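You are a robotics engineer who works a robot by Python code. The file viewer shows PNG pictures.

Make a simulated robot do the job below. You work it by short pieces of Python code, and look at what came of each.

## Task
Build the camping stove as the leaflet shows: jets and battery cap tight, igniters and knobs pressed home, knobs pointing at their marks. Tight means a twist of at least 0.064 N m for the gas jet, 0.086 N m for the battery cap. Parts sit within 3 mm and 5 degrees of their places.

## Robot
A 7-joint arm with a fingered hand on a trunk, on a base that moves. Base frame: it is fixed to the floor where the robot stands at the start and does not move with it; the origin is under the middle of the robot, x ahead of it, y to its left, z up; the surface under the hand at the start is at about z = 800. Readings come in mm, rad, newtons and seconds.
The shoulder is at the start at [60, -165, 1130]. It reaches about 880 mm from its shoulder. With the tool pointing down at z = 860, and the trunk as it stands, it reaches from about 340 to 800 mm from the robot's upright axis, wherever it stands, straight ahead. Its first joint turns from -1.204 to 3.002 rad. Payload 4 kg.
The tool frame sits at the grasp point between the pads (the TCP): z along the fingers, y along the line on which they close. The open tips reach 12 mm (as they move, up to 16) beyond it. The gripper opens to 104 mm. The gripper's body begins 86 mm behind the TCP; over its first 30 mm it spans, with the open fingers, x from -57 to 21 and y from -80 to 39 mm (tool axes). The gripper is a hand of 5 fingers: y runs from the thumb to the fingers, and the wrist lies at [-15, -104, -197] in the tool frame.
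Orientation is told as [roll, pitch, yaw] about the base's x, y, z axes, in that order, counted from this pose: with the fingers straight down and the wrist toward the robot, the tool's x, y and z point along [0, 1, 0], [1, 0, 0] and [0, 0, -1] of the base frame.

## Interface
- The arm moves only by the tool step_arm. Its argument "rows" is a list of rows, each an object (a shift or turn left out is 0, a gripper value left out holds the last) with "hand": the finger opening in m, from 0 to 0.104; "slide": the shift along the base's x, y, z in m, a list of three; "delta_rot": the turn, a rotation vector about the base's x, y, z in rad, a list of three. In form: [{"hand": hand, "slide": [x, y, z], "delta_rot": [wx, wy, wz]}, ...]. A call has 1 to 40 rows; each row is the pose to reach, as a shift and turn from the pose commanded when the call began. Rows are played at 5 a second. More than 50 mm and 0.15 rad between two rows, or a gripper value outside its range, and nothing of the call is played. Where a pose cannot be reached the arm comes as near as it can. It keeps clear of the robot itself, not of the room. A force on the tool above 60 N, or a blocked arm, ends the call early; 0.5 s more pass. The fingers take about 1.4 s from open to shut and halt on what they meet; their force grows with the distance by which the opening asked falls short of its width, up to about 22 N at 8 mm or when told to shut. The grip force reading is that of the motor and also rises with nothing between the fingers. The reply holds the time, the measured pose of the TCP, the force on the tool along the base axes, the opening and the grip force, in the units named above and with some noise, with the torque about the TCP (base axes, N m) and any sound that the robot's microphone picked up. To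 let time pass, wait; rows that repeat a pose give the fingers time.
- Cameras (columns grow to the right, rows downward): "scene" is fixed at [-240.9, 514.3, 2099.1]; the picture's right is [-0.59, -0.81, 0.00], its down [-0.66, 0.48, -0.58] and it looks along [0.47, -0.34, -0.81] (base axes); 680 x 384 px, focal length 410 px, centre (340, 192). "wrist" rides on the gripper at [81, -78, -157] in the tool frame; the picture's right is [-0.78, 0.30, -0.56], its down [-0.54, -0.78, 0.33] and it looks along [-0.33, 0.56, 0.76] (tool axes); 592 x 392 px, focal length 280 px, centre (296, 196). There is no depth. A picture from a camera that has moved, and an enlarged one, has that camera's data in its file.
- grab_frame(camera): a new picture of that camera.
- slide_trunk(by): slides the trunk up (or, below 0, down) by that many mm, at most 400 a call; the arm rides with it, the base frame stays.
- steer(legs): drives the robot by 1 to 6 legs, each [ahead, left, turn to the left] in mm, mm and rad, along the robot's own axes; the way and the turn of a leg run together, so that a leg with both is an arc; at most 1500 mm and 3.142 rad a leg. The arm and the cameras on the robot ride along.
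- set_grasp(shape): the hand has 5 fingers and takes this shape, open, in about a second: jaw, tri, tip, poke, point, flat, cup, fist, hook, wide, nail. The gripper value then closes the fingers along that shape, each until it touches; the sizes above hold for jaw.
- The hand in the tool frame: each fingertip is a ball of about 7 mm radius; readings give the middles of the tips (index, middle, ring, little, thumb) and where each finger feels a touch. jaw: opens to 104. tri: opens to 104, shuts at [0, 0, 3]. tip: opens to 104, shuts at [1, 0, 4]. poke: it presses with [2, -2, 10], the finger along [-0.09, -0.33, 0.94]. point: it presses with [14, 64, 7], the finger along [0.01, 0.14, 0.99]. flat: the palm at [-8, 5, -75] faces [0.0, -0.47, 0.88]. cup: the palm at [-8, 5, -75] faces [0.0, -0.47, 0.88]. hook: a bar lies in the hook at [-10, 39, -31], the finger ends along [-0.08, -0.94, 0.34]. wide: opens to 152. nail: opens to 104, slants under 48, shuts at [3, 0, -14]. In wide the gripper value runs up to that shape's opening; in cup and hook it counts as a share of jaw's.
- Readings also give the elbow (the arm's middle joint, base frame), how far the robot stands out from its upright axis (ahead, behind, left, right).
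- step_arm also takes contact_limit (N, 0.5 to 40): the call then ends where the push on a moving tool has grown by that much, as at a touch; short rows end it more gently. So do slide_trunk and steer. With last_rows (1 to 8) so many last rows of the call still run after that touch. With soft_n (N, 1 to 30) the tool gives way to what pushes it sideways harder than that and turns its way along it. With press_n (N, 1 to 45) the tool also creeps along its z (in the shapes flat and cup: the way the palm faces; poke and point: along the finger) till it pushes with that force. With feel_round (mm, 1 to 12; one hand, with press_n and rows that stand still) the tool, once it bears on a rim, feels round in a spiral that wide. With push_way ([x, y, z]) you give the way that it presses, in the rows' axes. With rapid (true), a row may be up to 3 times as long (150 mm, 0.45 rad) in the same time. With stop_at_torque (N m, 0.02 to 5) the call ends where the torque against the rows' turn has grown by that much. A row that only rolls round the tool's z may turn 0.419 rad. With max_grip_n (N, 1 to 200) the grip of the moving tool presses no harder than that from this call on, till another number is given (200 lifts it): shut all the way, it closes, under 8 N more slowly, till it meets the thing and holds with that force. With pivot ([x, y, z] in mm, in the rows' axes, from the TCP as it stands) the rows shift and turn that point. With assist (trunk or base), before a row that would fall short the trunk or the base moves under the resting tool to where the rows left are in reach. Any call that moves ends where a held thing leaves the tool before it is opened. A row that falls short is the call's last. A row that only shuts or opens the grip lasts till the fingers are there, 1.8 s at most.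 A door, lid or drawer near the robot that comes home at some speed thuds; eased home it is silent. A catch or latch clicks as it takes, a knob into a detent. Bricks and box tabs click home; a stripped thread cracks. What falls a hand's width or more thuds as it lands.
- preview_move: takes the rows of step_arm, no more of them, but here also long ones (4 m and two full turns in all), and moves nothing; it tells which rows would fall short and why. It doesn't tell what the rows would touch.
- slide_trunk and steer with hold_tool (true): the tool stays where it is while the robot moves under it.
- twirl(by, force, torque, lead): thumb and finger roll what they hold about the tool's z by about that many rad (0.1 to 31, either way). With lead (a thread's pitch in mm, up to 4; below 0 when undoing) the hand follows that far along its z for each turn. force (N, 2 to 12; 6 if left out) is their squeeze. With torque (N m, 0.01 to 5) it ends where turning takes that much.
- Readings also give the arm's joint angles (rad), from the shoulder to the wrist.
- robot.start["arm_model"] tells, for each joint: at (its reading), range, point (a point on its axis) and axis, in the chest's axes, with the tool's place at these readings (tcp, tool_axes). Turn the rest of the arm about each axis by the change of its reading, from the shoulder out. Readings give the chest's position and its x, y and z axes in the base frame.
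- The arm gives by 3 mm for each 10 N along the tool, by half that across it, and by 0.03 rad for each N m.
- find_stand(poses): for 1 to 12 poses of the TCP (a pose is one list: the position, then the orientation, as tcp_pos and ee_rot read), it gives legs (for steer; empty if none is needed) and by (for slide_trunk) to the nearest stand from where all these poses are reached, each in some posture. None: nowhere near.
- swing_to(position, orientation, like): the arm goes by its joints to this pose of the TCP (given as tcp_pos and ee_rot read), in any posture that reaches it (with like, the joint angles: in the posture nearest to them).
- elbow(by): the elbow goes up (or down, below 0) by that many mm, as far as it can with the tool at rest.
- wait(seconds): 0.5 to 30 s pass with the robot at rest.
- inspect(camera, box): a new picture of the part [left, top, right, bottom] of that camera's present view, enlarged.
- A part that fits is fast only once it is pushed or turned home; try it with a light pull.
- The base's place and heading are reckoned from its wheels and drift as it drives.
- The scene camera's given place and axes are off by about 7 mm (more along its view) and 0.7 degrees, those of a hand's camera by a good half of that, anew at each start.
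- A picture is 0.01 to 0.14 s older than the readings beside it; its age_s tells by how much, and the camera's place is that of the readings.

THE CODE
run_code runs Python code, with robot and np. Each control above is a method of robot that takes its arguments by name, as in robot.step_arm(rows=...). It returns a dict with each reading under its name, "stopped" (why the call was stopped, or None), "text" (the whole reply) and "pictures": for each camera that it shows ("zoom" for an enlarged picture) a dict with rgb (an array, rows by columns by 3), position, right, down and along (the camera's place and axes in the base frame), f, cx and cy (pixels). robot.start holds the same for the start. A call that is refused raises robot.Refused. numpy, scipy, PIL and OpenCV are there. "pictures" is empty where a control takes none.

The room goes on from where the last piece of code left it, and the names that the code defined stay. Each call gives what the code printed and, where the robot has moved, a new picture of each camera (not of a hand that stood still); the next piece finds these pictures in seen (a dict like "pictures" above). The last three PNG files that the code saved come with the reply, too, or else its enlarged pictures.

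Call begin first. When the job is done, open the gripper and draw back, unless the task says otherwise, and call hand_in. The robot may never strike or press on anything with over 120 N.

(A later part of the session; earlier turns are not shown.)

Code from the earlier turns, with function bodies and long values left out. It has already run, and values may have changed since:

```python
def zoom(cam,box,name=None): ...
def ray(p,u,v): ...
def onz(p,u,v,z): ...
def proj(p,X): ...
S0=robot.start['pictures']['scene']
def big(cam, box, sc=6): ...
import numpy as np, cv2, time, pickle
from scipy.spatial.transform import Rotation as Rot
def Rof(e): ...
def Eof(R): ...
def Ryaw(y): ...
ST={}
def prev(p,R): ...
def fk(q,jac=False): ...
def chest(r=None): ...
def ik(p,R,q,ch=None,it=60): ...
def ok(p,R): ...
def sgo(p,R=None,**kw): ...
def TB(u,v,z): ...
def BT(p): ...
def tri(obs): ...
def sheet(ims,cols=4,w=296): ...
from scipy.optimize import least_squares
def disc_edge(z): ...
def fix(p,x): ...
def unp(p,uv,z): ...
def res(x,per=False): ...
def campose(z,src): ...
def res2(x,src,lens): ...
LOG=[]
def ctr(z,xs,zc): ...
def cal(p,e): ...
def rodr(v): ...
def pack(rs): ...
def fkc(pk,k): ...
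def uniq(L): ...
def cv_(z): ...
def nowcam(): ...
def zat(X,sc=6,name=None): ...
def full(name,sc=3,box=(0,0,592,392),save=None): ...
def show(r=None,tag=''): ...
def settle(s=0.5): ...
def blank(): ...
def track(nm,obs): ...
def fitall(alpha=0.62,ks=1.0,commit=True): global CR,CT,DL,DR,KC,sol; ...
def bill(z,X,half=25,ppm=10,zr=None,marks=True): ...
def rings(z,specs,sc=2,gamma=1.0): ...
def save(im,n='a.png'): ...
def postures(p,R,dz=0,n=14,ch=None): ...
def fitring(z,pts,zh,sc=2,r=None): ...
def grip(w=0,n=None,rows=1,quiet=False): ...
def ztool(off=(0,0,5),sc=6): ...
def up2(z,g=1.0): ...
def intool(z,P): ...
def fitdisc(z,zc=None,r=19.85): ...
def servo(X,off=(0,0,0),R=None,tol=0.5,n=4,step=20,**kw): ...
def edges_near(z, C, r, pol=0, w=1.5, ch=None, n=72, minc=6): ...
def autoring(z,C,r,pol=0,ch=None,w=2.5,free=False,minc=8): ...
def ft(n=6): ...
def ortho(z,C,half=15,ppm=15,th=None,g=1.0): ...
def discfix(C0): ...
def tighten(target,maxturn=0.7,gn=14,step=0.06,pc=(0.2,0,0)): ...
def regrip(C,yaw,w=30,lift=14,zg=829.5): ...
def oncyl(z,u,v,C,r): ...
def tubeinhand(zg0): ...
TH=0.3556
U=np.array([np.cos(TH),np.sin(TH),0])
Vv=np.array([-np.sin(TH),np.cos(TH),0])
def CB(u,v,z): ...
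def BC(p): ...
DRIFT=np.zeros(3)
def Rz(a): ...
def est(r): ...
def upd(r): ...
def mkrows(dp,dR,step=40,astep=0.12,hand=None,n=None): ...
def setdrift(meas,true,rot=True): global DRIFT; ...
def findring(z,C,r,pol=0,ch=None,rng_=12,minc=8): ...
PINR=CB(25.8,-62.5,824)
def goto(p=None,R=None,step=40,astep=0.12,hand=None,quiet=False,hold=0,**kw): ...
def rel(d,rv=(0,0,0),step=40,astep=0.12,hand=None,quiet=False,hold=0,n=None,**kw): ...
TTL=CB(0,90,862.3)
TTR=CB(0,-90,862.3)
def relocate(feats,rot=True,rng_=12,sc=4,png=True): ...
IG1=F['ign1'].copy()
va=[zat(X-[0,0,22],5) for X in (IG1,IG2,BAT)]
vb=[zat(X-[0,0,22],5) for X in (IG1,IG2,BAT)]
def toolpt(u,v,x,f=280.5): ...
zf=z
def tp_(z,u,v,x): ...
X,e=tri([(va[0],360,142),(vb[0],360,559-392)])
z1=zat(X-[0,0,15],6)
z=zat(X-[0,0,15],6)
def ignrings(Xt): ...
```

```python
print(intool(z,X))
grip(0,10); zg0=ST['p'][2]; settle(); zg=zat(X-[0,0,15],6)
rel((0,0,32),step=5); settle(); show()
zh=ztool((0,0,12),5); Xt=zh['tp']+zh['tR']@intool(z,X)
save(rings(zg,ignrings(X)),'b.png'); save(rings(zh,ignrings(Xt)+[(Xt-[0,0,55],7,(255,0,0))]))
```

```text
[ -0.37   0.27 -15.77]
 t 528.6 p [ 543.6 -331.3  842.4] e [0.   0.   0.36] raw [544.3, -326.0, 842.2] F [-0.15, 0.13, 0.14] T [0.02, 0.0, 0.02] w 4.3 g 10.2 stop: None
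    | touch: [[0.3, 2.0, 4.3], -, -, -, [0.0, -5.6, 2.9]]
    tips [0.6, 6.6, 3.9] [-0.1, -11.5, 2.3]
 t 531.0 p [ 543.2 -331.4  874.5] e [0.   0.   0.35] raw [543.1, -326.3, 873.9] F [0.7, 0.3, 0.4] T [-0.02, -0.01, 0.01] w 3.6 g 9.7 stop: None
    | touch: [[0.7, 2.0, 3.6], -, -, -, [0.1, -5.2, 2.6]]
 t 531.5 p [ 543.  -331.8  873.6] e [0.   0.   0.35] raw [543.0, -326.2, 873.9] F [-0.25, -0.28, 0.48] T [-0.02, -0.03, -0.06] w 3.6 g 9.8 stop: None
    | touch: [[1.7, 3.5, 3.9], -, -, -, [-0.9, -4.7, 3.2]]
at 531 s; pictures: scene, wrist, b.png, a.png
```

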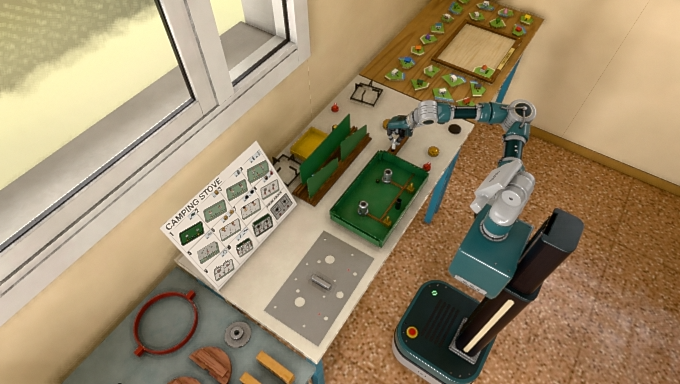

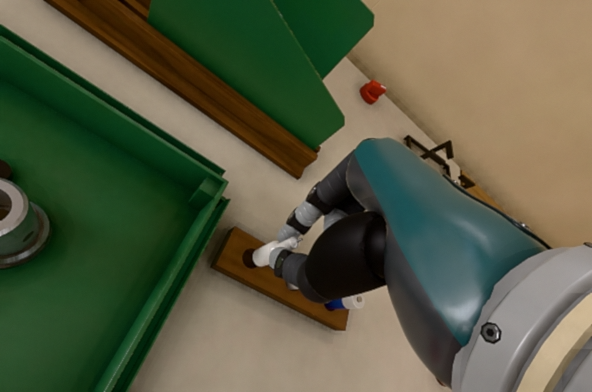

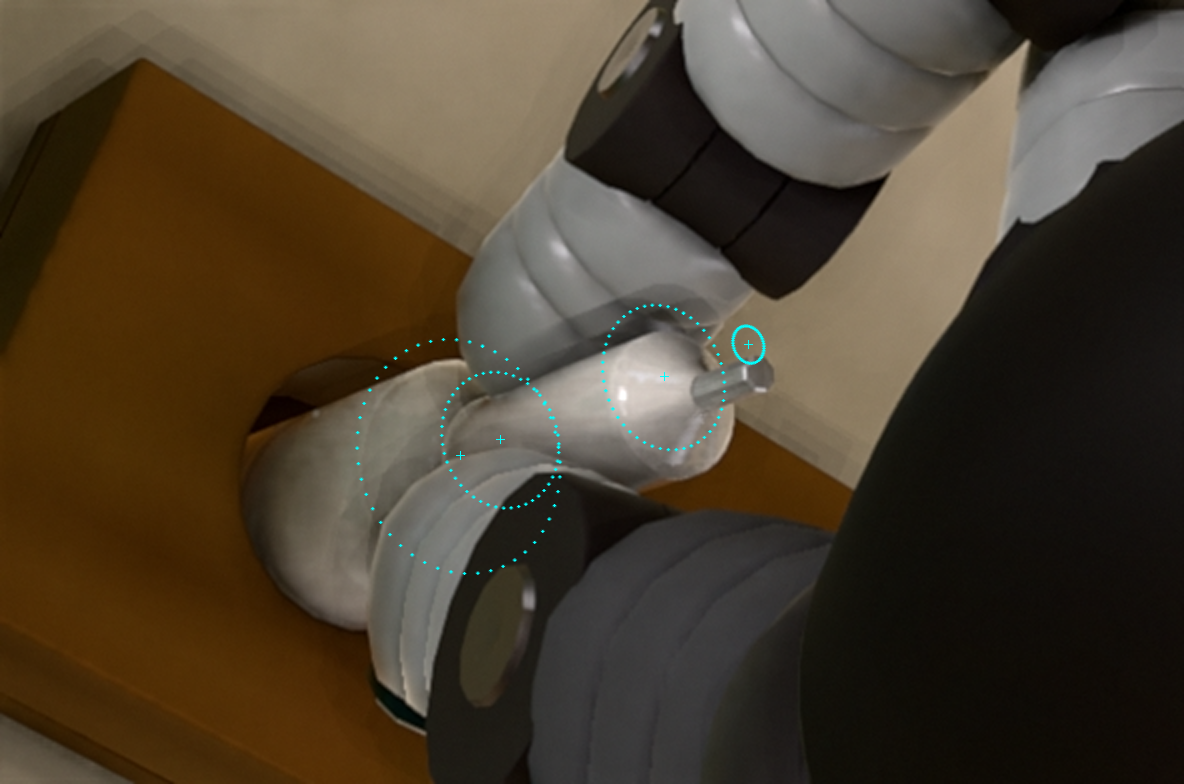

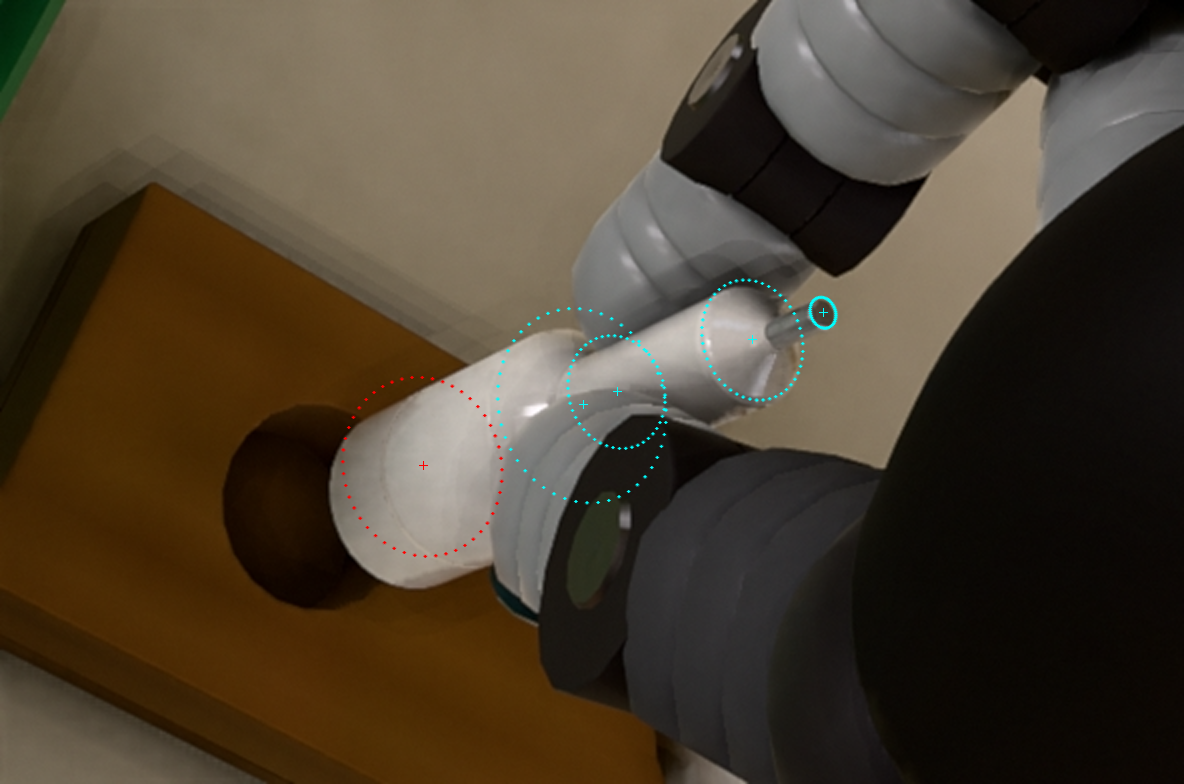

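```python
def tray(z,u,v,sc=2):
    d=CR@np.array([(u/sc-z['cx'])/z['f'],(v/sc-z['cy'])/z['f'],1]); return d/np.linalg.norm(d)
def fitaxis(z,tip,side,arcs,prior,L0):
    # side: [(u,v,r)], arcs: [(u,v,r,s)] with s measured from the tip; all in the tool frame
    def rs(x):
        A=x[:3]; d=np.array([x[3],x[4],1]); d/=np.linalg.norm(d); out=[]
        if tip is not None:
            t=tray(z,*tip); w=A-CT; out+=list((w-t*(w@t))/0.1)
        for u,v,r in side:
            t=tray(z,u,v); n=np.cross(t,d); n/=np.linalg.norm(n); out.append((abs((A-CT)@n)-r)/0.15)
        for u,v,r,s_ in arcs:
            t=tray(z,u,v); C=A+d*(s_+x[5]); P=CT+t*((C-CT)@d)/(t@d); out.append((np.linalg.norm(P-C)-r)/0.15)
        pp,sg,tz=prior; q=A+d*(pp[2]-A[2])/d[2]
        return np.r_[out,(q[:2]-pp[:2])/sg,(A[2]-tz)/0.7,x[5]/L0]
    f=least_squares(rs,[0,0,prior[2],0,0,0]); d=np.array([f.x[3],f.x[4],1]); d/=np.linalg.norm(d)
    cov=np.linalg.inv(f.jac.T@f.jac)
    print('tip',f.x[:3],'dir',(d*1000).round(0),'dL',f.x[5].round(2),'rms',f.fun.std().round(2),'sd dir',(np.sqrt(np.diag(cov))[3:5]*1000).round(0))
    return f.x[:3],d,f.x[5]
A_,d_,dL=fitaxis(zh,(822,312),[(360,422,7),(450,372,7),(530,337,7),(440,585,7),(490,567,7),(620,337,4),(720,292,4),(720,420,4),(765,405,4)],
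    [(u,v,6.95,55) for u,v in [(330,490),(335,455),(350,430),(338,530),(365,570),(400,587)]],(np.array([-0.2,-1.2,3.5]),0.7,-15.8),0.7)
print('bottom',A_+d_*(55+dL))
u,v=proj(S0,ST['p']-[0,0,15]); zs=zoom('scene',[u-56,v-32,u+57,v+32]); save(up2(zs))
```

```text
tip [ -0.08   0.12 -16.1 ] dir [  2. -52. 999.] dL -0.41 rms 0.71 sd dir [6. 7.]
bottom [ 0.03 -2.72 38.41]
at 531 s; pictures: a.png
```

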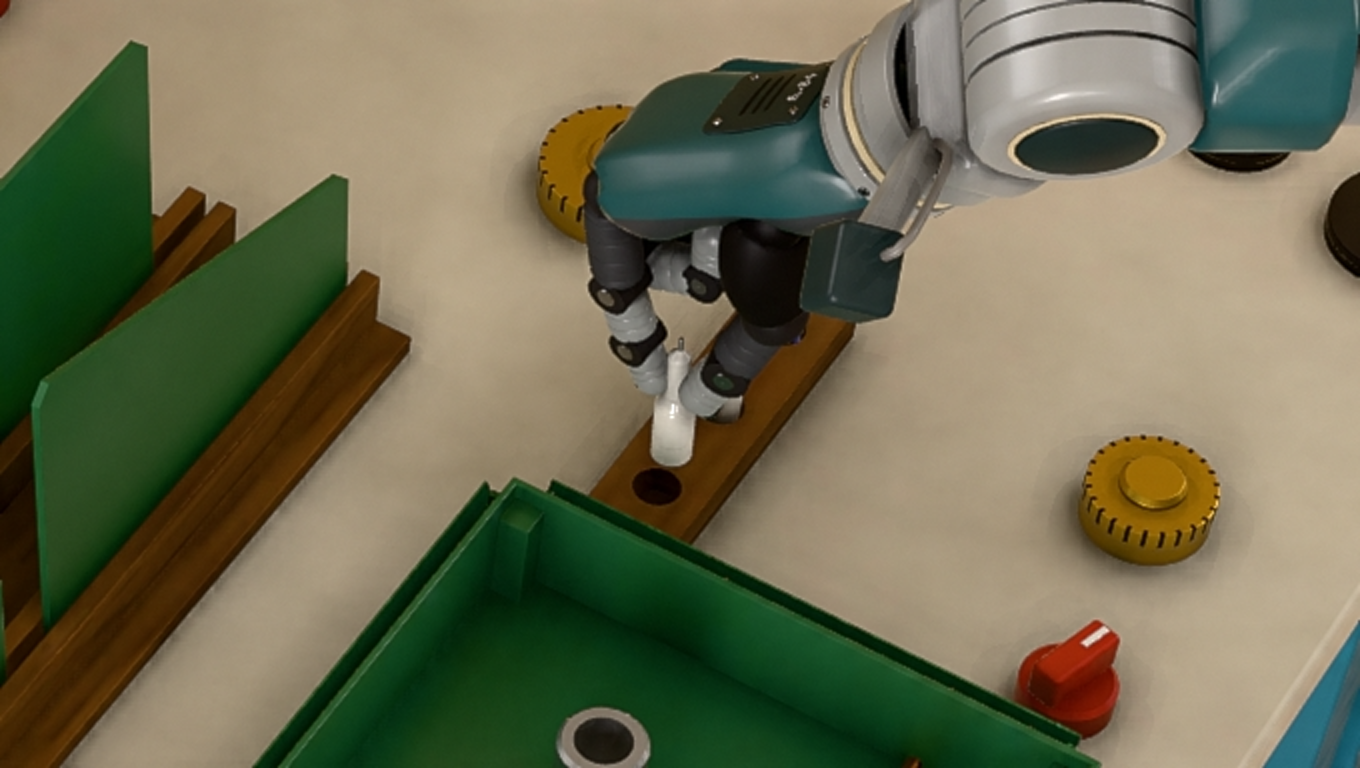

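```python
def upright(yaw,d):
    d=np.array(d,float)/np.linalg.norm(d); ax=np.cross(d,[0,0,1]); 
    return Ryaw(yaw)@Rot.from_rotvec(ax/max(np.linalg.norm(ax),1e-9)*np.arccos(d[2])).as_matrix()
IO=A_+d_*(55+dL); RI=upright(TH-0.785,d_); print(RI@d_)
sgo((543,-331,935),quiet=True)
sgo((PINR[0],PINR[1],935),Ryaw(TH),quiet=True); settle(); p1=zat(PINR-[0,0,5])
sgo((PINR[0],PINR[1],935),RI,quiet=True); settle(); p2=zat(PINR-[0,0,5])
servo(PINR+[0,0,30],IO,RI,n=2); p3=zat(PINR+[0,0,3]); print(ST['r']['joint angles'])
save(np.hstack([up2(p1,.7)[200:600,300:900],up2(p2,.7)[200:600,300:900]]),'b.png'); save(rings(p3,[(PINR,1),(p3['tp']+p3['tR']@IO,7,(255,0,0))],gamma=.7))
```

```text
[-0.  0. -1.]
servo 1 err [-0.03 -0.47  0.96] rot [-2.32 -3.93 -1.22] mrad
[-0.834, 2.546, 1.014, 2.047, 1.447, -1.562, 2.08]
at 538 s; pictures: scene, wrist, b.png, a.png
```

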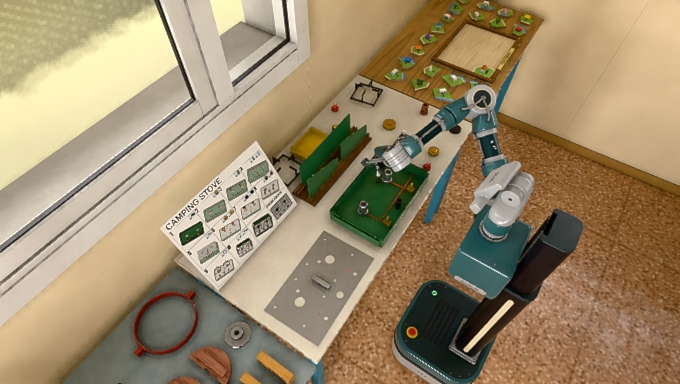

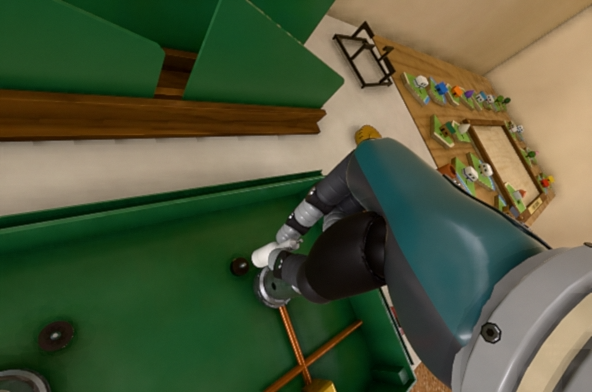

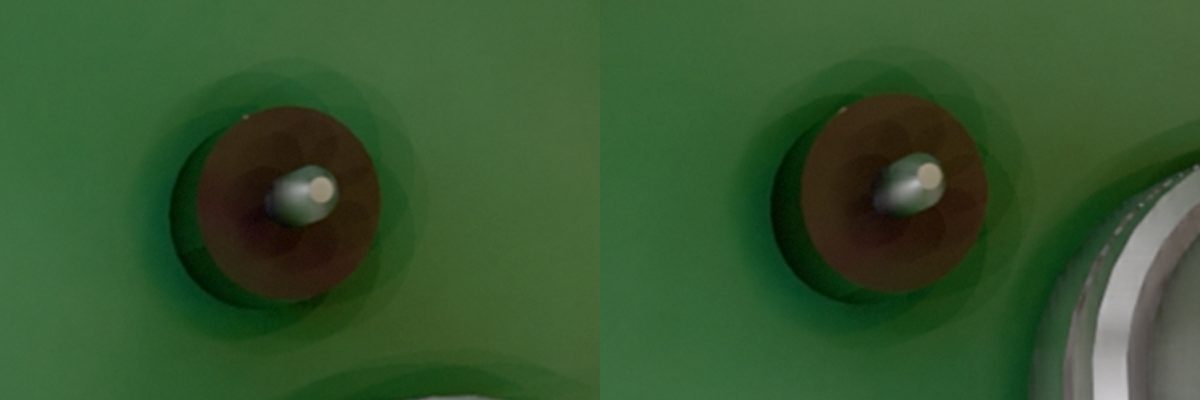

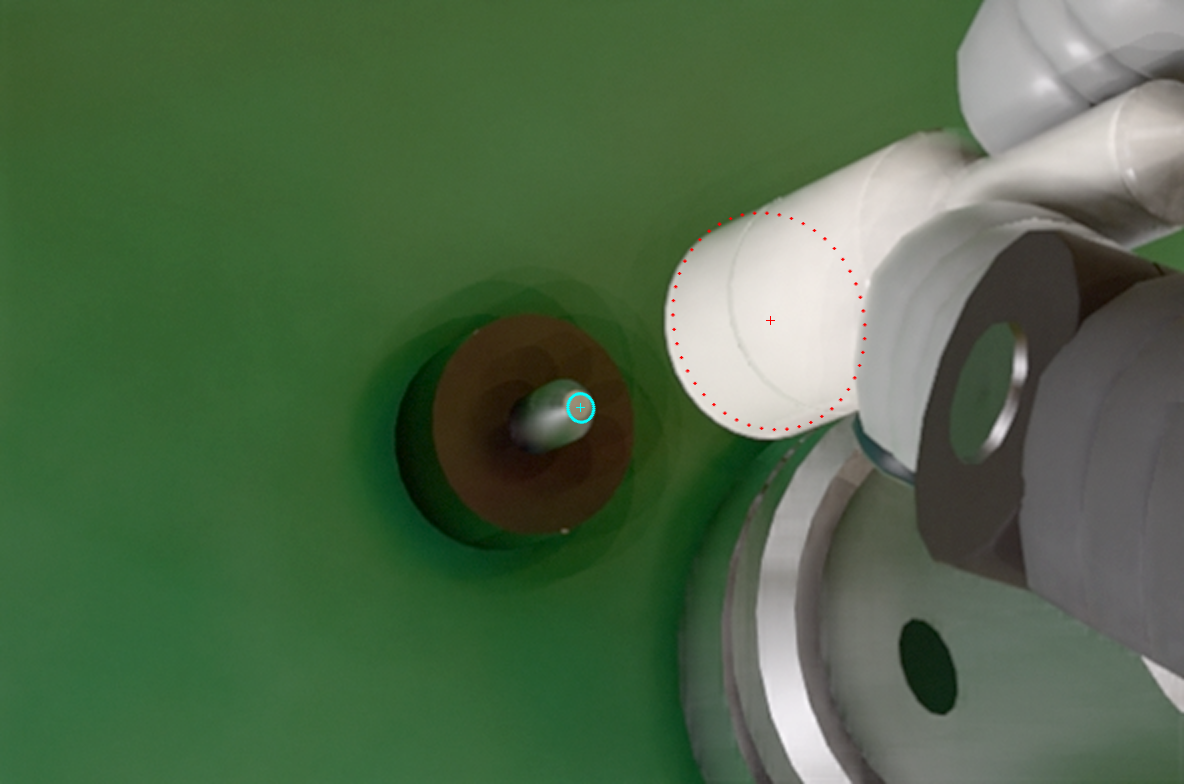

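```python
X,e=tri([(p1,(322+300)/2,(190+200)/2),(p2,(930-600+300)/2,(177+200)/2),(p3,580/2,407/2)]); print(BC(X),e)
for z in (p1,p2,p3):
    for h in (815,816): print(h,BC(findring(z,[PINR[0],PINR[1],h],8,-1,(1,-1,0),rng_=2)[0]),findring(z,[PINR[0],PINR[1],h],8,-1,(1,-1,0),rng_=2)[1:])
def ignbottom(z,IO):
    C=z['tp']+z['tR']@IO; uv=edges_near(z,C,7,-1,1.5,(.3,0,1),n=120,minc=40); P=unp(z,uv,C[2])
    dirc=C[:2]-z['position'][:2]; dirc/=np.linalg.norm(dirc); w=(P[:,:2]-C[:2]); w/=np.linalg.norm(w,axis=1)[:,None]
    P=P[w@dirc<0.05]
    f=least_squares(lambda y:np.linalg.norm(P[:,:2]-y[:2],axis=1)-y[2],[*C[:2],7],loss='cauchy',f_scale=0.1)
    o=intool(z,[f.x[0],f.x[1],C[2]]); print('bottom in tool',o,'r',f.x[2].round(2),len(P)); return o
IO=ignbottom(p3,IO)
servo([X[0],X[1],X[2]+4],IO,RI,n=3,tol=0.4); p4=zat(PINR+[0,0,3]); IO=ignbottom(p4,IO)
b=findring(p4,[PINR[0],PINR[1],815.5],8,-1,(1,-1,0),rng_=2); print(BC(b[0]),b[1:],BC(ST['p']+ST['R']@IO))
save(rings(p4,[(b[0],8),(p4['tp']+p4['tR']@IO,7,(255,0,0))],gamma=.7))
```

```text
[ 26.08 -62.68 823.92] [0.18 0.42 0.25]
815 [ 26.55 -62.98 815.  ] (np.float64(7.98), 71)
816 [ 26.26 -62.7  816.  ] (np.float64(7.95), 71)
815 [ 26.48 -63.87 815.  ] (np.float64(8.0), 72)
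816 [ 26.47 -63.43 816.  ] (np.float64(7.96), 72)
815 [ 26.17 -63.35 815.  ] (np.float64(7.97), 72)
816 [ 26.14 -62.84 816.  ] (np.float64(7.94), 72)
bottom in tool [ 0.28 -3.46 38.37] r 7.01 62
servo 2 err [-0.52 -0.27 -1.22] rot [-3.44 -1.19  0.35] mrad
bottom in tool [ 0.05 -3.28 38.38] r 6.97 62
[ 26.9  -63.73 815.5 ] (np.float64(7.97), 36) [ 26.63 -62.9  829.14]
at 542 s; pictures: scene, wrist, a.png
```

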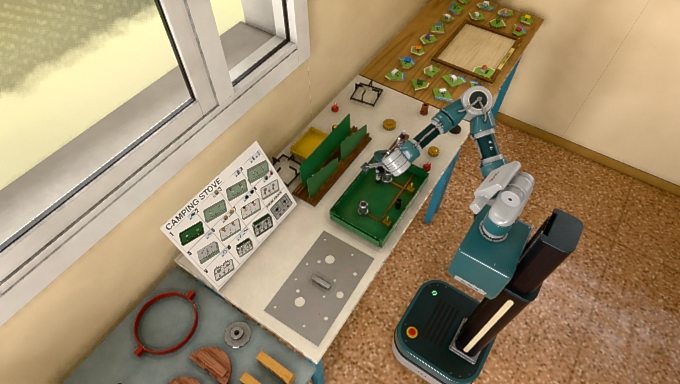

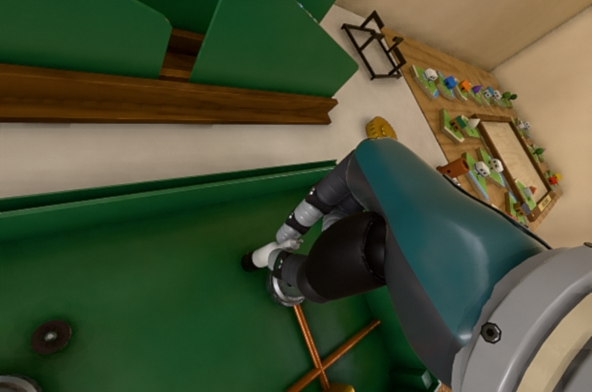

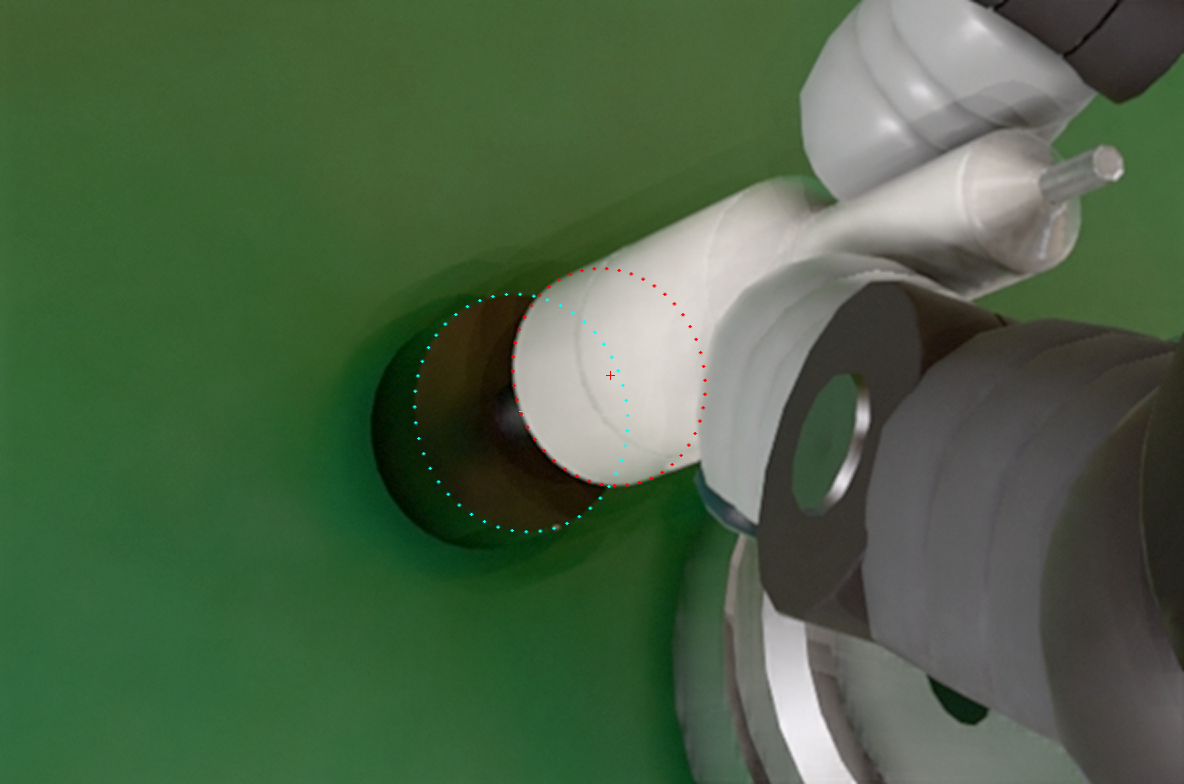

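```python
r=rel(0.2*U-0.4*Vv-[0,0,3],quiet=True); settle(); print(BC(ST['p']+ST['R']@IO))
r=rel((0,0,-11),step=0.6,contact_limit=2.5); settle(); show(); print(BC(ST['p']+ST['R']@IO))
p4=zat(PINR+[0,0,8]); IO2=ignbottom(p4,IO)
b=findring(p4,[PINR[0],PINR[1],816],8,-1,(1,-1,0),rng_=2); print(BC(b[0]),b[1:],BC(ST['p']+ST['R']@IO2))
save(rings(p4,[(b[0],8),(p4['tp']+p4['tR']@IO2,7,(255,0,0))],gamma=.7))
```

```text
[ 26.41 -63.41 825.98]
 t 547.1 p [ 458.5 -183.7  852.8] e [-0.   -0.05 -0.43] raw [458.6, -177.8, 854.0] F [0.0, -0.6, 0.0] T [0.02, -0.01, 0.03] w 3.4 g 4.3 stop: None
    | touch: [[1.6, 1.5, 3.6], -, -, -, [0.2, -6.5, 3.2]]
 t 547.6 p [ 458.6 -183.7  852.8] e [-0.   -0.05 -0.43] raw [458.5, -177.8, 854.1] F [0.43, 0.26, 0.36] T [0.01, -0.03, -0.02] w 3.4 g 4.0 stop: None
    | touch: [[1.3, 1.4, 4.1], -, -, -, [0.7, -6.8, 3.8]]
[ 26.26 -63.02 814.31]
bottom in tool [-0.15 -3.18 38.39] r 6.91 62
[ 26.18 -62.95 816.  ] (np.float64(7.9), 34) [ 26.2  -63.24 814.31]
at 548 s; pictures: scene, wrist, a.png
```

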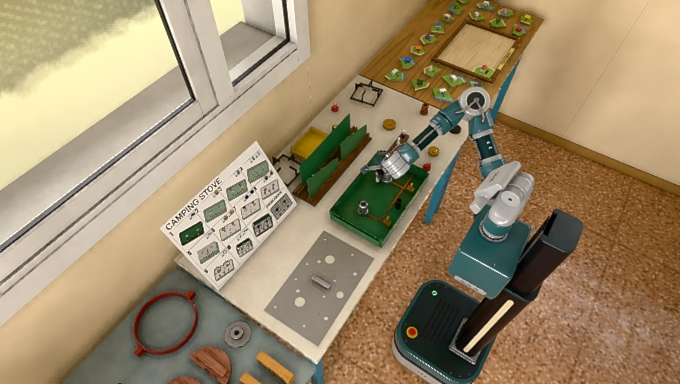

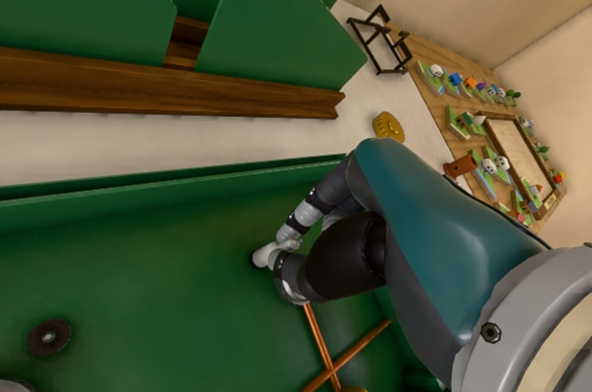

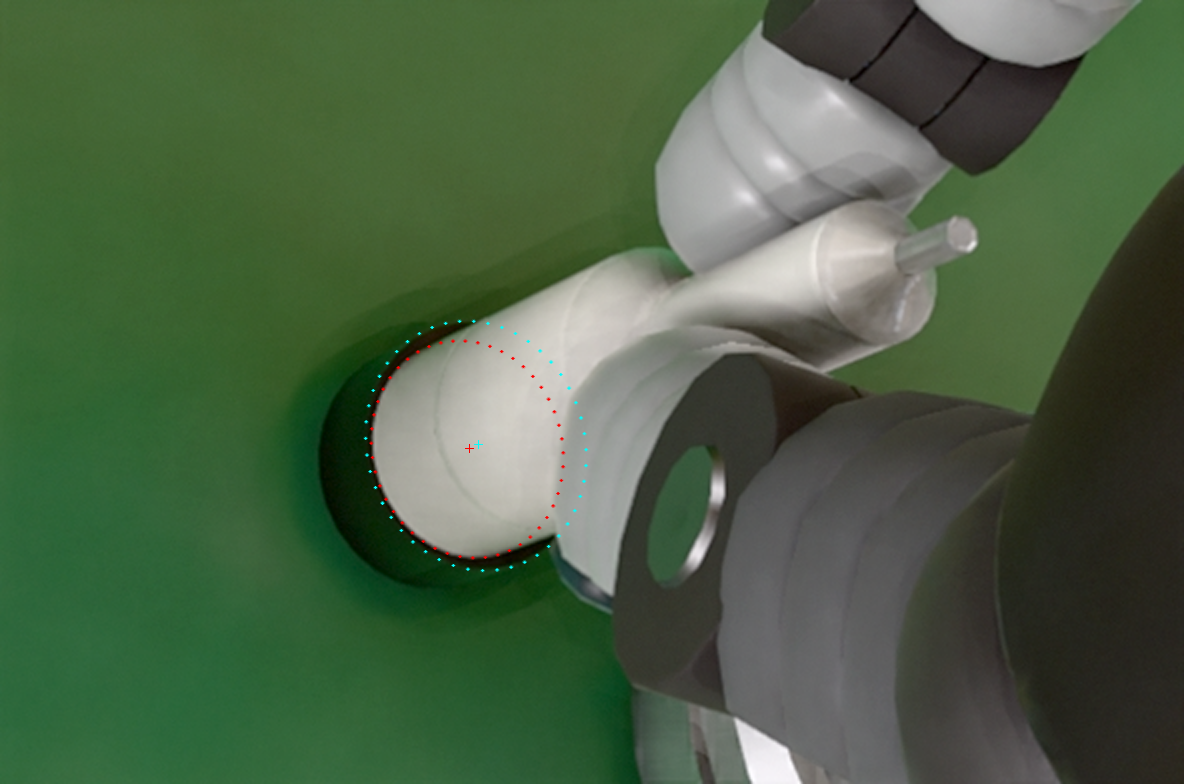

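```python
for l in LOG[-14:]: print(l['time'],l['tcp_pos'][2],l['width'],l['gripper_force'],l['ft_force'],l['fingertips'][0],l['fingertips'][4],l.get('touch'))
save(cv2.resize(up2(p4,.5)[250:650,250:700],None,fx=2,fy=2,interpolation=cv2.INTER_CUBIC))
```

```text
536.2 934.4 1.3 4.7 [-0.1, 0.1, -0.2] [0.9, 7.0, 4.0] [1.2, -11.8, 3.0] [[0.8, 2.1, 4.0], None, None, None, [-0.3, -6.6, 3.6]]
536.7 934.6 1.6 5.4 [-0.4, 0.3, -0.2] [0.4, 5.8, 4.0] [1.2, -11.8, 3.0] [[0.7, 2.2, 3.9], None, None, None, [1.0, -5.7, 3.1]]
537.8 891.0 2.3 7.4 [-0.3, 0.0, 0.3] [2.5, 6.2, 3.8] [1.2, -11.8, 3.0] [[1.6, 2.2, 4.1], None, None, None, [1.2, -5.7, 2.5]]
538.3 891.3 4.0 8.5 [-0.1, -0.8, 0.5] [2.5, 6.2, 3.8] [1.2, -11.8, 3.0] [[1.3, 2.1, 4.4], None, None, None, [0.6, -6.3, 2.8]]
539.1 865.7 1.4 9.9 [-0.2, -0.3, -0.5] [1.0, 6.5, 3.9] [1.0, -11.0, 3.2] [[0.6, 2.3, 3.8], None, None, None, [0.1, -5.6, 3.1]]
539.6 865.9 1.5 10.1 [-0.3, 0.2, 0.2] [2.6, 6.4, 3.8] [-0.4, -11.4, 3.3] [[1.3, 2.2, 4.2], None, None, None, [-0.1, -5.0, 3.4]]
540.2 866.0 3.1 4.2 [0.3, 0.0, -0.2] [2.1, 5.7, 4.1] [1.0, -12.1, 3.4] [[0.9, 1.0, 3.8], None, None, None, [0.2, -6.5, 3.2]]
540.7 866.0 3.4 4.2 [-0.4, -0.6, -0.4] [2.3, 7.4, 4.5] [1.0, -12.1, 3.4] [[0.2, 1.5, 3.9], None, None, None, [0.7, -6.6, 3.6]]
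541.2 867.8 3.4 4.9 [0.0, 0.2, 0.2] [2.3, 7.4, 4.5] [1.0, -12.1, 3.4] [[0.9, 2.6, 4.2], None, None, None, [-0.6, -6.4, 2.6]]
541.7 868.0 3.4 4.9 [-0.2, 0.3, -0.2] [2.3, 7.4, 4.5] [1.0, -12.1, 3.4] [[0.9, 2.1, 3.7], None, None, None, [0.6, -6.3, 3.1]]
542.5 863.6 3.4 4.5 [-0.6, -0.1, -0.9] [2.3, 7.4, 4.5] [1.0, -12.1, 3.4] [[1.7, 2.7, 3.8], None, None, None, [0.2, -5.4, 2.9]]
543.0 864.0 3.4 4.1 [0.0, 0.1, 0.1] [2.3, 7.4, 4.5] [1.0, -12.1, 3.4] [[1.7, 2.5, 4.2], None, None, None, [0.3, -5.8, 2.6]]
547.1 854.0 3.4 4.3 [0.0, -0.6, 0.0] [2.3, 7.4, 4.5] [1.0, -12.1, 3.4] [[1.6, 1.5, 3.6], None, None, None, [0.2, -6.5, 3.2]]
547.6 854.1 3.4 4.0 [0.2, 0.0, 0.7] [2.3, 7.4, 4.5] [1.0, -12.1, 3.4] [[1.3, 1.4, 4.1], None, None, None, [0.7, -6.8, 3.8]]
at 548 s; pictures: a.png
```

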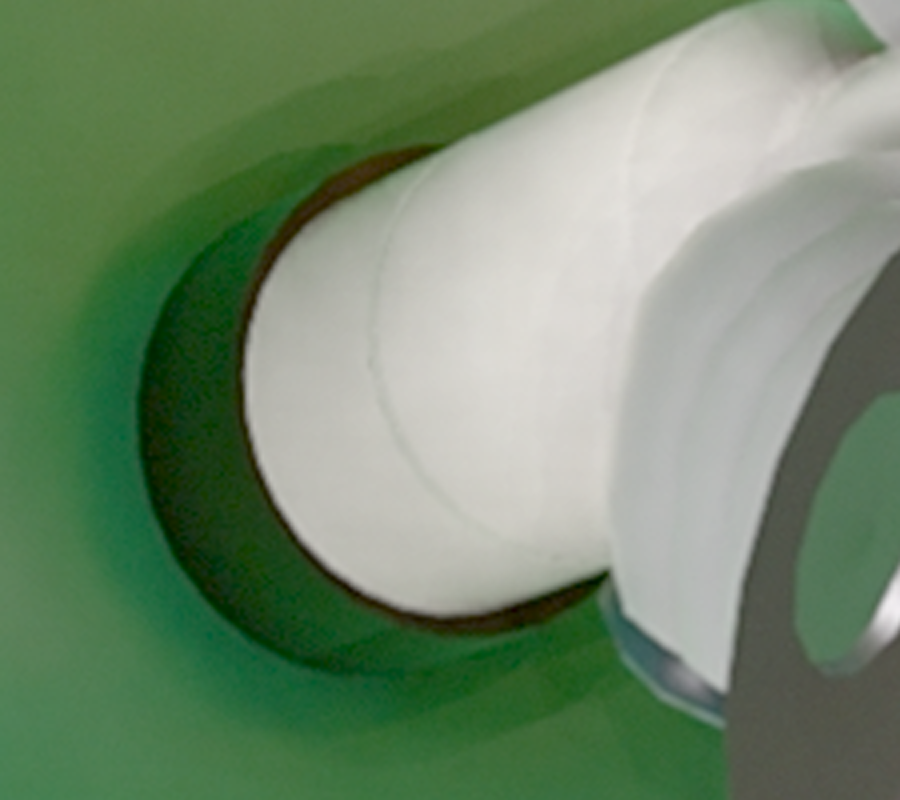

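```python
ims=[]
for i in range(6):
    r=rel((0,0,-0.7),quiet=True); f=ft(2); r=ST['r']
    print(BC(ST['p']+ST['R']@IO2).round(2),r['tcp_pos'][2],f[0],r['gripper_force'],r['width'],r.get('touch'),[l for l in r['text'].split('\n') if 'sound' in l or 'click' in l])
    z=zat(PINR+[0,0,8]); ims.append((255*(z['rgb']/255.)**.6).astype(np.uint8))
    if f[0][2]>4: break
save(sheet(ims,3,592))
```

```text
[ 26.76 -63.33 814.7 ] 853.9 [-0.73 -0.03  1.15] 4.6 3.4 [[0.3, 2.1, 3.6], None, None, None, [-0.4, -6.6, 4.4]] []
[ 26.8  -63.35 814.68] 853.9 [-0.26  0.21  1.19] 4.2 3.4 [[1.3, 2.3, 3.7], None, None, None, [0.8, -6.4, 2.7]] []
[ 26.73 -63.21 813.47] 852.3 [-0.19 -0.44  2.81] 10.3 3.2 [[1.3, 2.2, 4.1], None, None, None, [-0.3, -5.5, 2.8]] []
[ 27.14 -63.27 813.46] 852.2 [0.33 0.84 3.6 ] 9.8 3.6 [[1.3, 2.2, 4.1], None, None, None, [0.4, -6.1, 2.8]] []
[ 27.03 -63.36 813.5 ] 852.6 [1.18 0.74 5.19] 10.1 3.7 [[1.2, 2.3, 3.6], None, None, None, [-0.1, -5.8, 3.7]] []
at 554 s; pictures: scene, wrist, a.png
```

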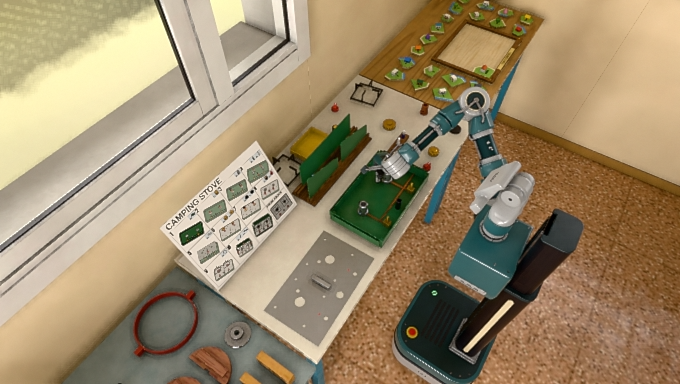

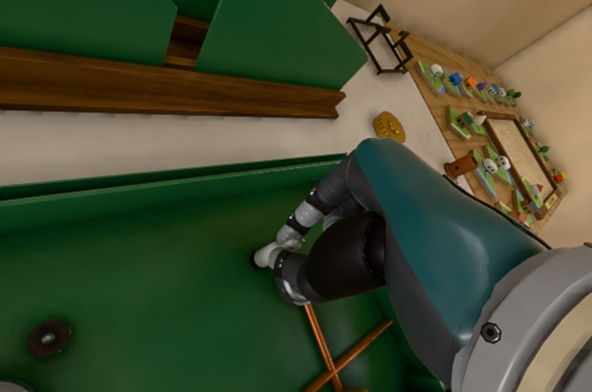

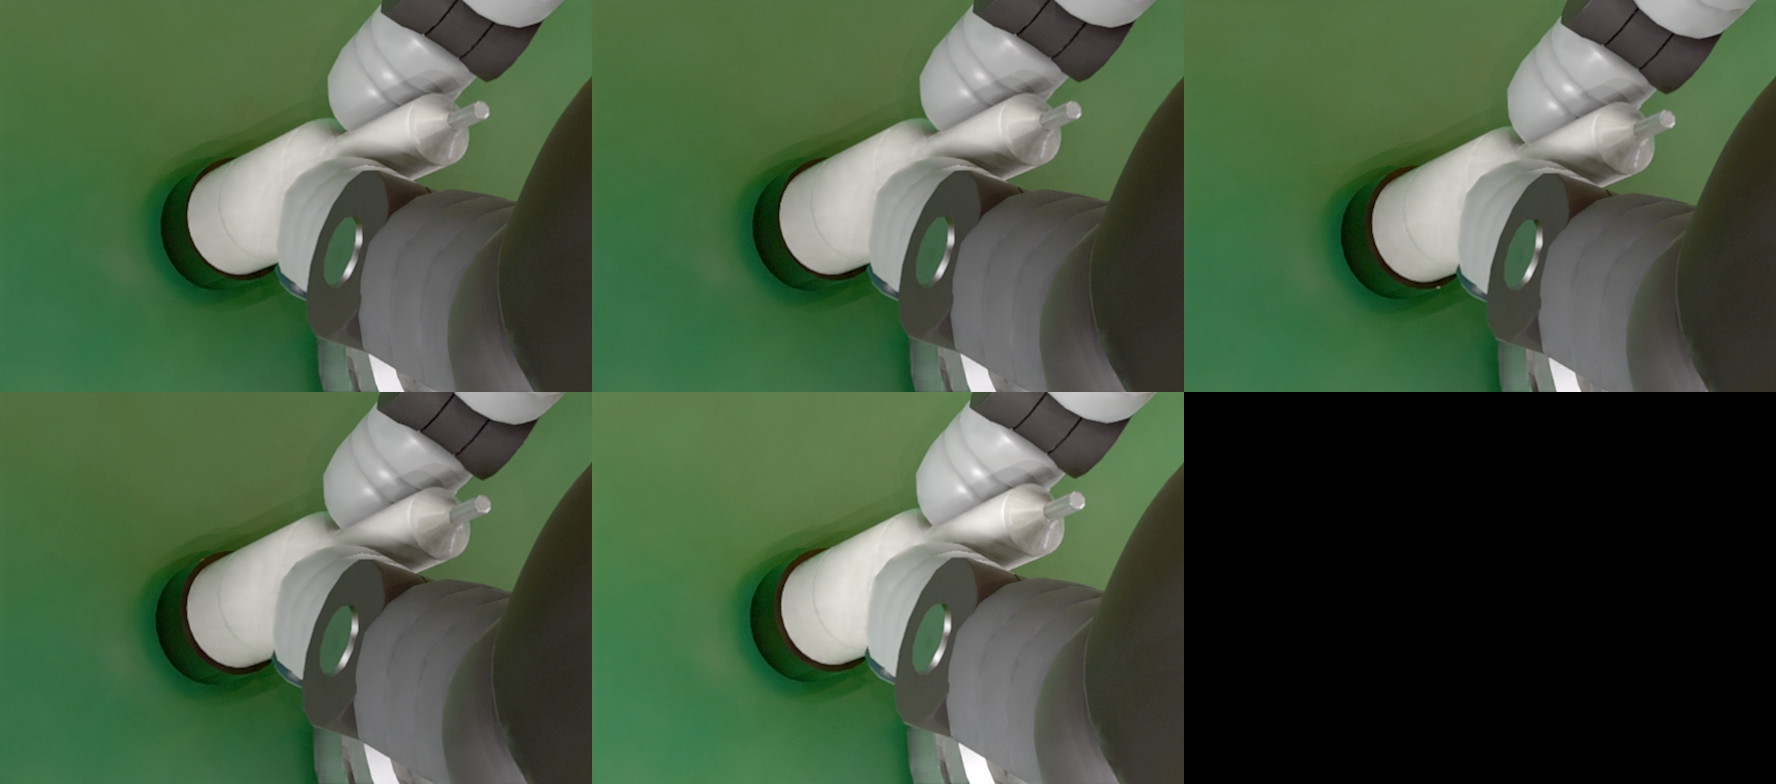

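```python
def snd(r): return [l for l in r['text'].split('\n') if not l.startswith(('time','tcp_pos','ee_rot','ft_force','mean force','torque','width','gripper_force','shape','fingertips','joint','elbow','trunk travel','robot x','stands out','chest','touch'))]
print([ (l['time'],snd(l)) for l in LOG[-20:] if snd(l)])
ims=[]
grip(0,18,quiet=True)
for i in range(10):
    r=rel((0,0,-0.9),quiet=True); s1=snd(r); f=ft(1); r=ST['r']
    print(BC(ST['p']+ST['R']@IO2).round(2),r['tcp_pos'][2],f[0],r['gripper_force'],r['width'],s1,snd(r))
    z=zat(PINR+[0,0,8]); ims.append((255*(z['rgb']/255.)**.6).astype(np.uint8))
    if f[0][2]>13: break
for i in range(14):
    r=rel((0,0,0.9),quiet=True); s1=snd(r); f=ft(1); r=ST['r']
    print('up',BC(ST['p']+ST['R']@IO2).round(2),r['tcp_pos'][2],f[0],r['gripper_force'],r['width'],s1,snd(r))
    if f[0][2]<-1.5 or BC(ST['p']+ST['R']@IO2)[2]>816: break
z=zat(PINR+[0,0,8]); ims=ims[-2:]+[(255*(z['rgb']/255.)**.6).astype(np.uint8)]
save(sheet(ims,3,592))
```

```text
[(550.7, ['heard: snap'])]
[ 27.42 -63.29 813.14] 852.5 [1.08 1.27 5.56] 17.7 2.1 [] []
[ 27.3  -63.31 812.9 ] 852.3 [0.71 1.19 6.99] 17.9 2.4 [] []
[ 27.61 -62.52 813.14] 851.7 [0.84 2.01 9.42] 18.6 2.4 [] []
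[ 27.87 -62.81 812.58] 851.7 [0.54 1.49 9.66] 18.4 2.4 [] []
[ 27.73 -62.61 811.9 ] 851.1 [ 0.37  1.87 11.41] 18.1 2.7 [] []
[ 29.43 -62.4  809.65] 848.5 [2.43 2.87 9.19] 18.0 2.2 [] []
[ 29.74 -61.83 809.93] 848.4 [3.6  4.6  8.14] 18.0 1.5 [] []
[ 29.93 -61.41 809.39] 848.9 [3.68 5.58 9.95] 17.9 1.6 [] []
[ 29.79 -61.03 809.2 ] 848.9 [ 2.91  4.83 12.16] 17.7 1.1 [] []
[ 29.57 -61.12 808.62] 848.8 [ 2.24  4.63 14.2 ] 18.0 1.1 [] []
up [ 30.02 -61.11 809.74] 848.8 [ 3.57  5.58 12.23] 18.1 1.1 [] []
up [ 29.58 -61.   809.28] 848.8 [ 3.31  6.21 10.04] 18.4 1.1 [] []
up [ 29.89 -60.91 809.85] 848.9 [4.86 6.44 7.57] 18.6 1.1 [] []
up [ 29.44 -60.78 809.33] 848.9 [4.7  7.48 5.49] 18.1 1.1 [] []
up [ 29.59 -60.76 809.25] 849.0 [5.3  8.1  3.67] 18.6 1.1 [] []
up [ 29.25 -60.67 809.16] 849.0 [5.61 7.99 3.59] 18.2 1.1 [] []
up [ 29.54 -60.58 809.28] 849.0 [4.14 6.42 1.35] 18.6 1.1 [] []
up [ 29.38 -61.17 809.61] 849.1 [ 5.22  7.74 -0.51] 18.0 1.1 [] []
up [ 29.03 -60.88 810.11] 849.1 [ 4.93  7.28 -2.57] 18.4 1.1 [] []
at 572 s; pictures: scene, wrist, a.png
```

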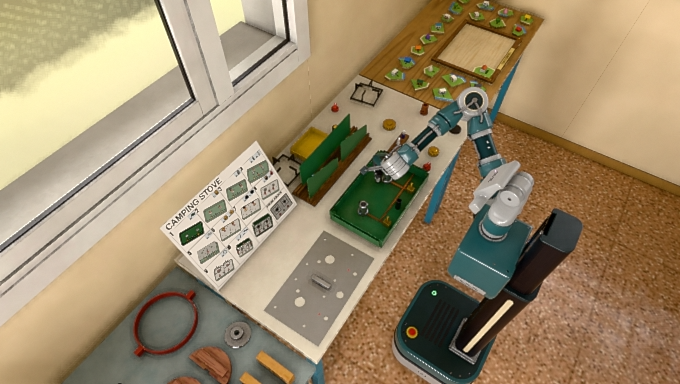

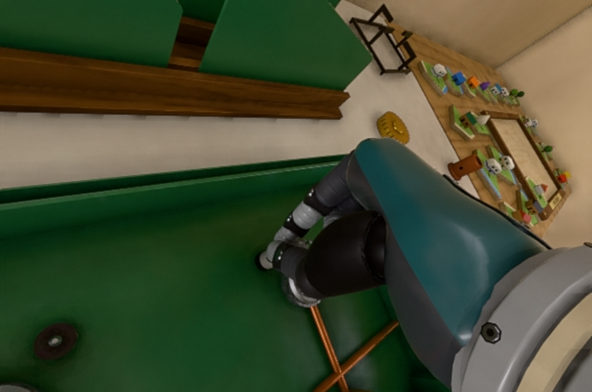

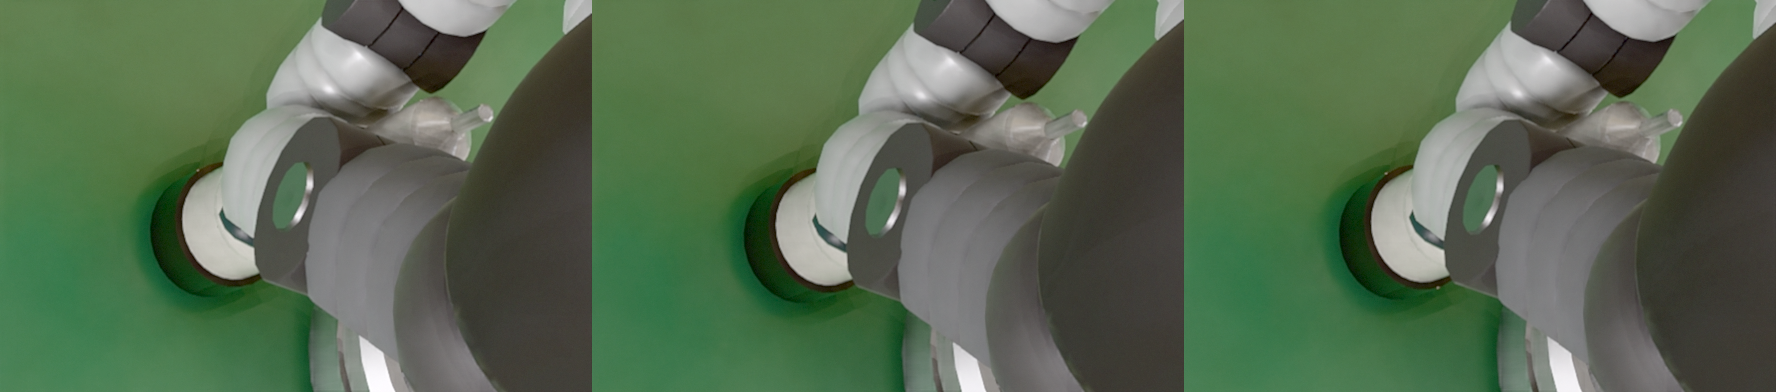

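```python
def upd(r):
    if 'tcp_pos' in r:
        l={k:v for k,v in r.items() if k!='pictures'}; l['drift']=DRIFT.copy(); LOG.append(l); ST['r']=l; ST['p'],ST['R']=est(l)
        for t in r['text'].split('\n'):
            if t.startswith('heard'): print('   >>>',r['time'],t)
    return r
grip(26,10,quiet=True); settle(); show()
rel((0,0,45),step=10,quiet=True)
sgo(CB(10,-40,930),Ryaw(TH+0.3),quiet=True); settle()
IGT=CB(26,-63,870.5)
z=zat(CB(26,-63,845),5); save(rings(z,ignrings(IGT)+[(CB(26,-63,816),7)],gamma=.7))
relocate([(TTL,9.7,1,None),(TTR,9.7,1,None)],rng_=4)
```

```text
t 574.6 p [ 460.9 -179.6  849.1] e [ 0.01 -0.05 -0.43] raw [461.1, -173.7, 850.1] F [0.31, -0.11, 0.0] T [0.02, 0.0, 0.0] w 27.6 g 0.0 stop: None
(array([380.06, -49.2 , 862.3 ]), np.float64(9.67), 72)
(array([ 442.09, -217.57,  862.3 ]), np.float64(9.65), 62)
drift [ 2.35 -7.29 -1.37] res [ 0.1  -0.27 -0.1   0.27]
at 580 s; pictures: scene, wrist, a.png, c.png
```

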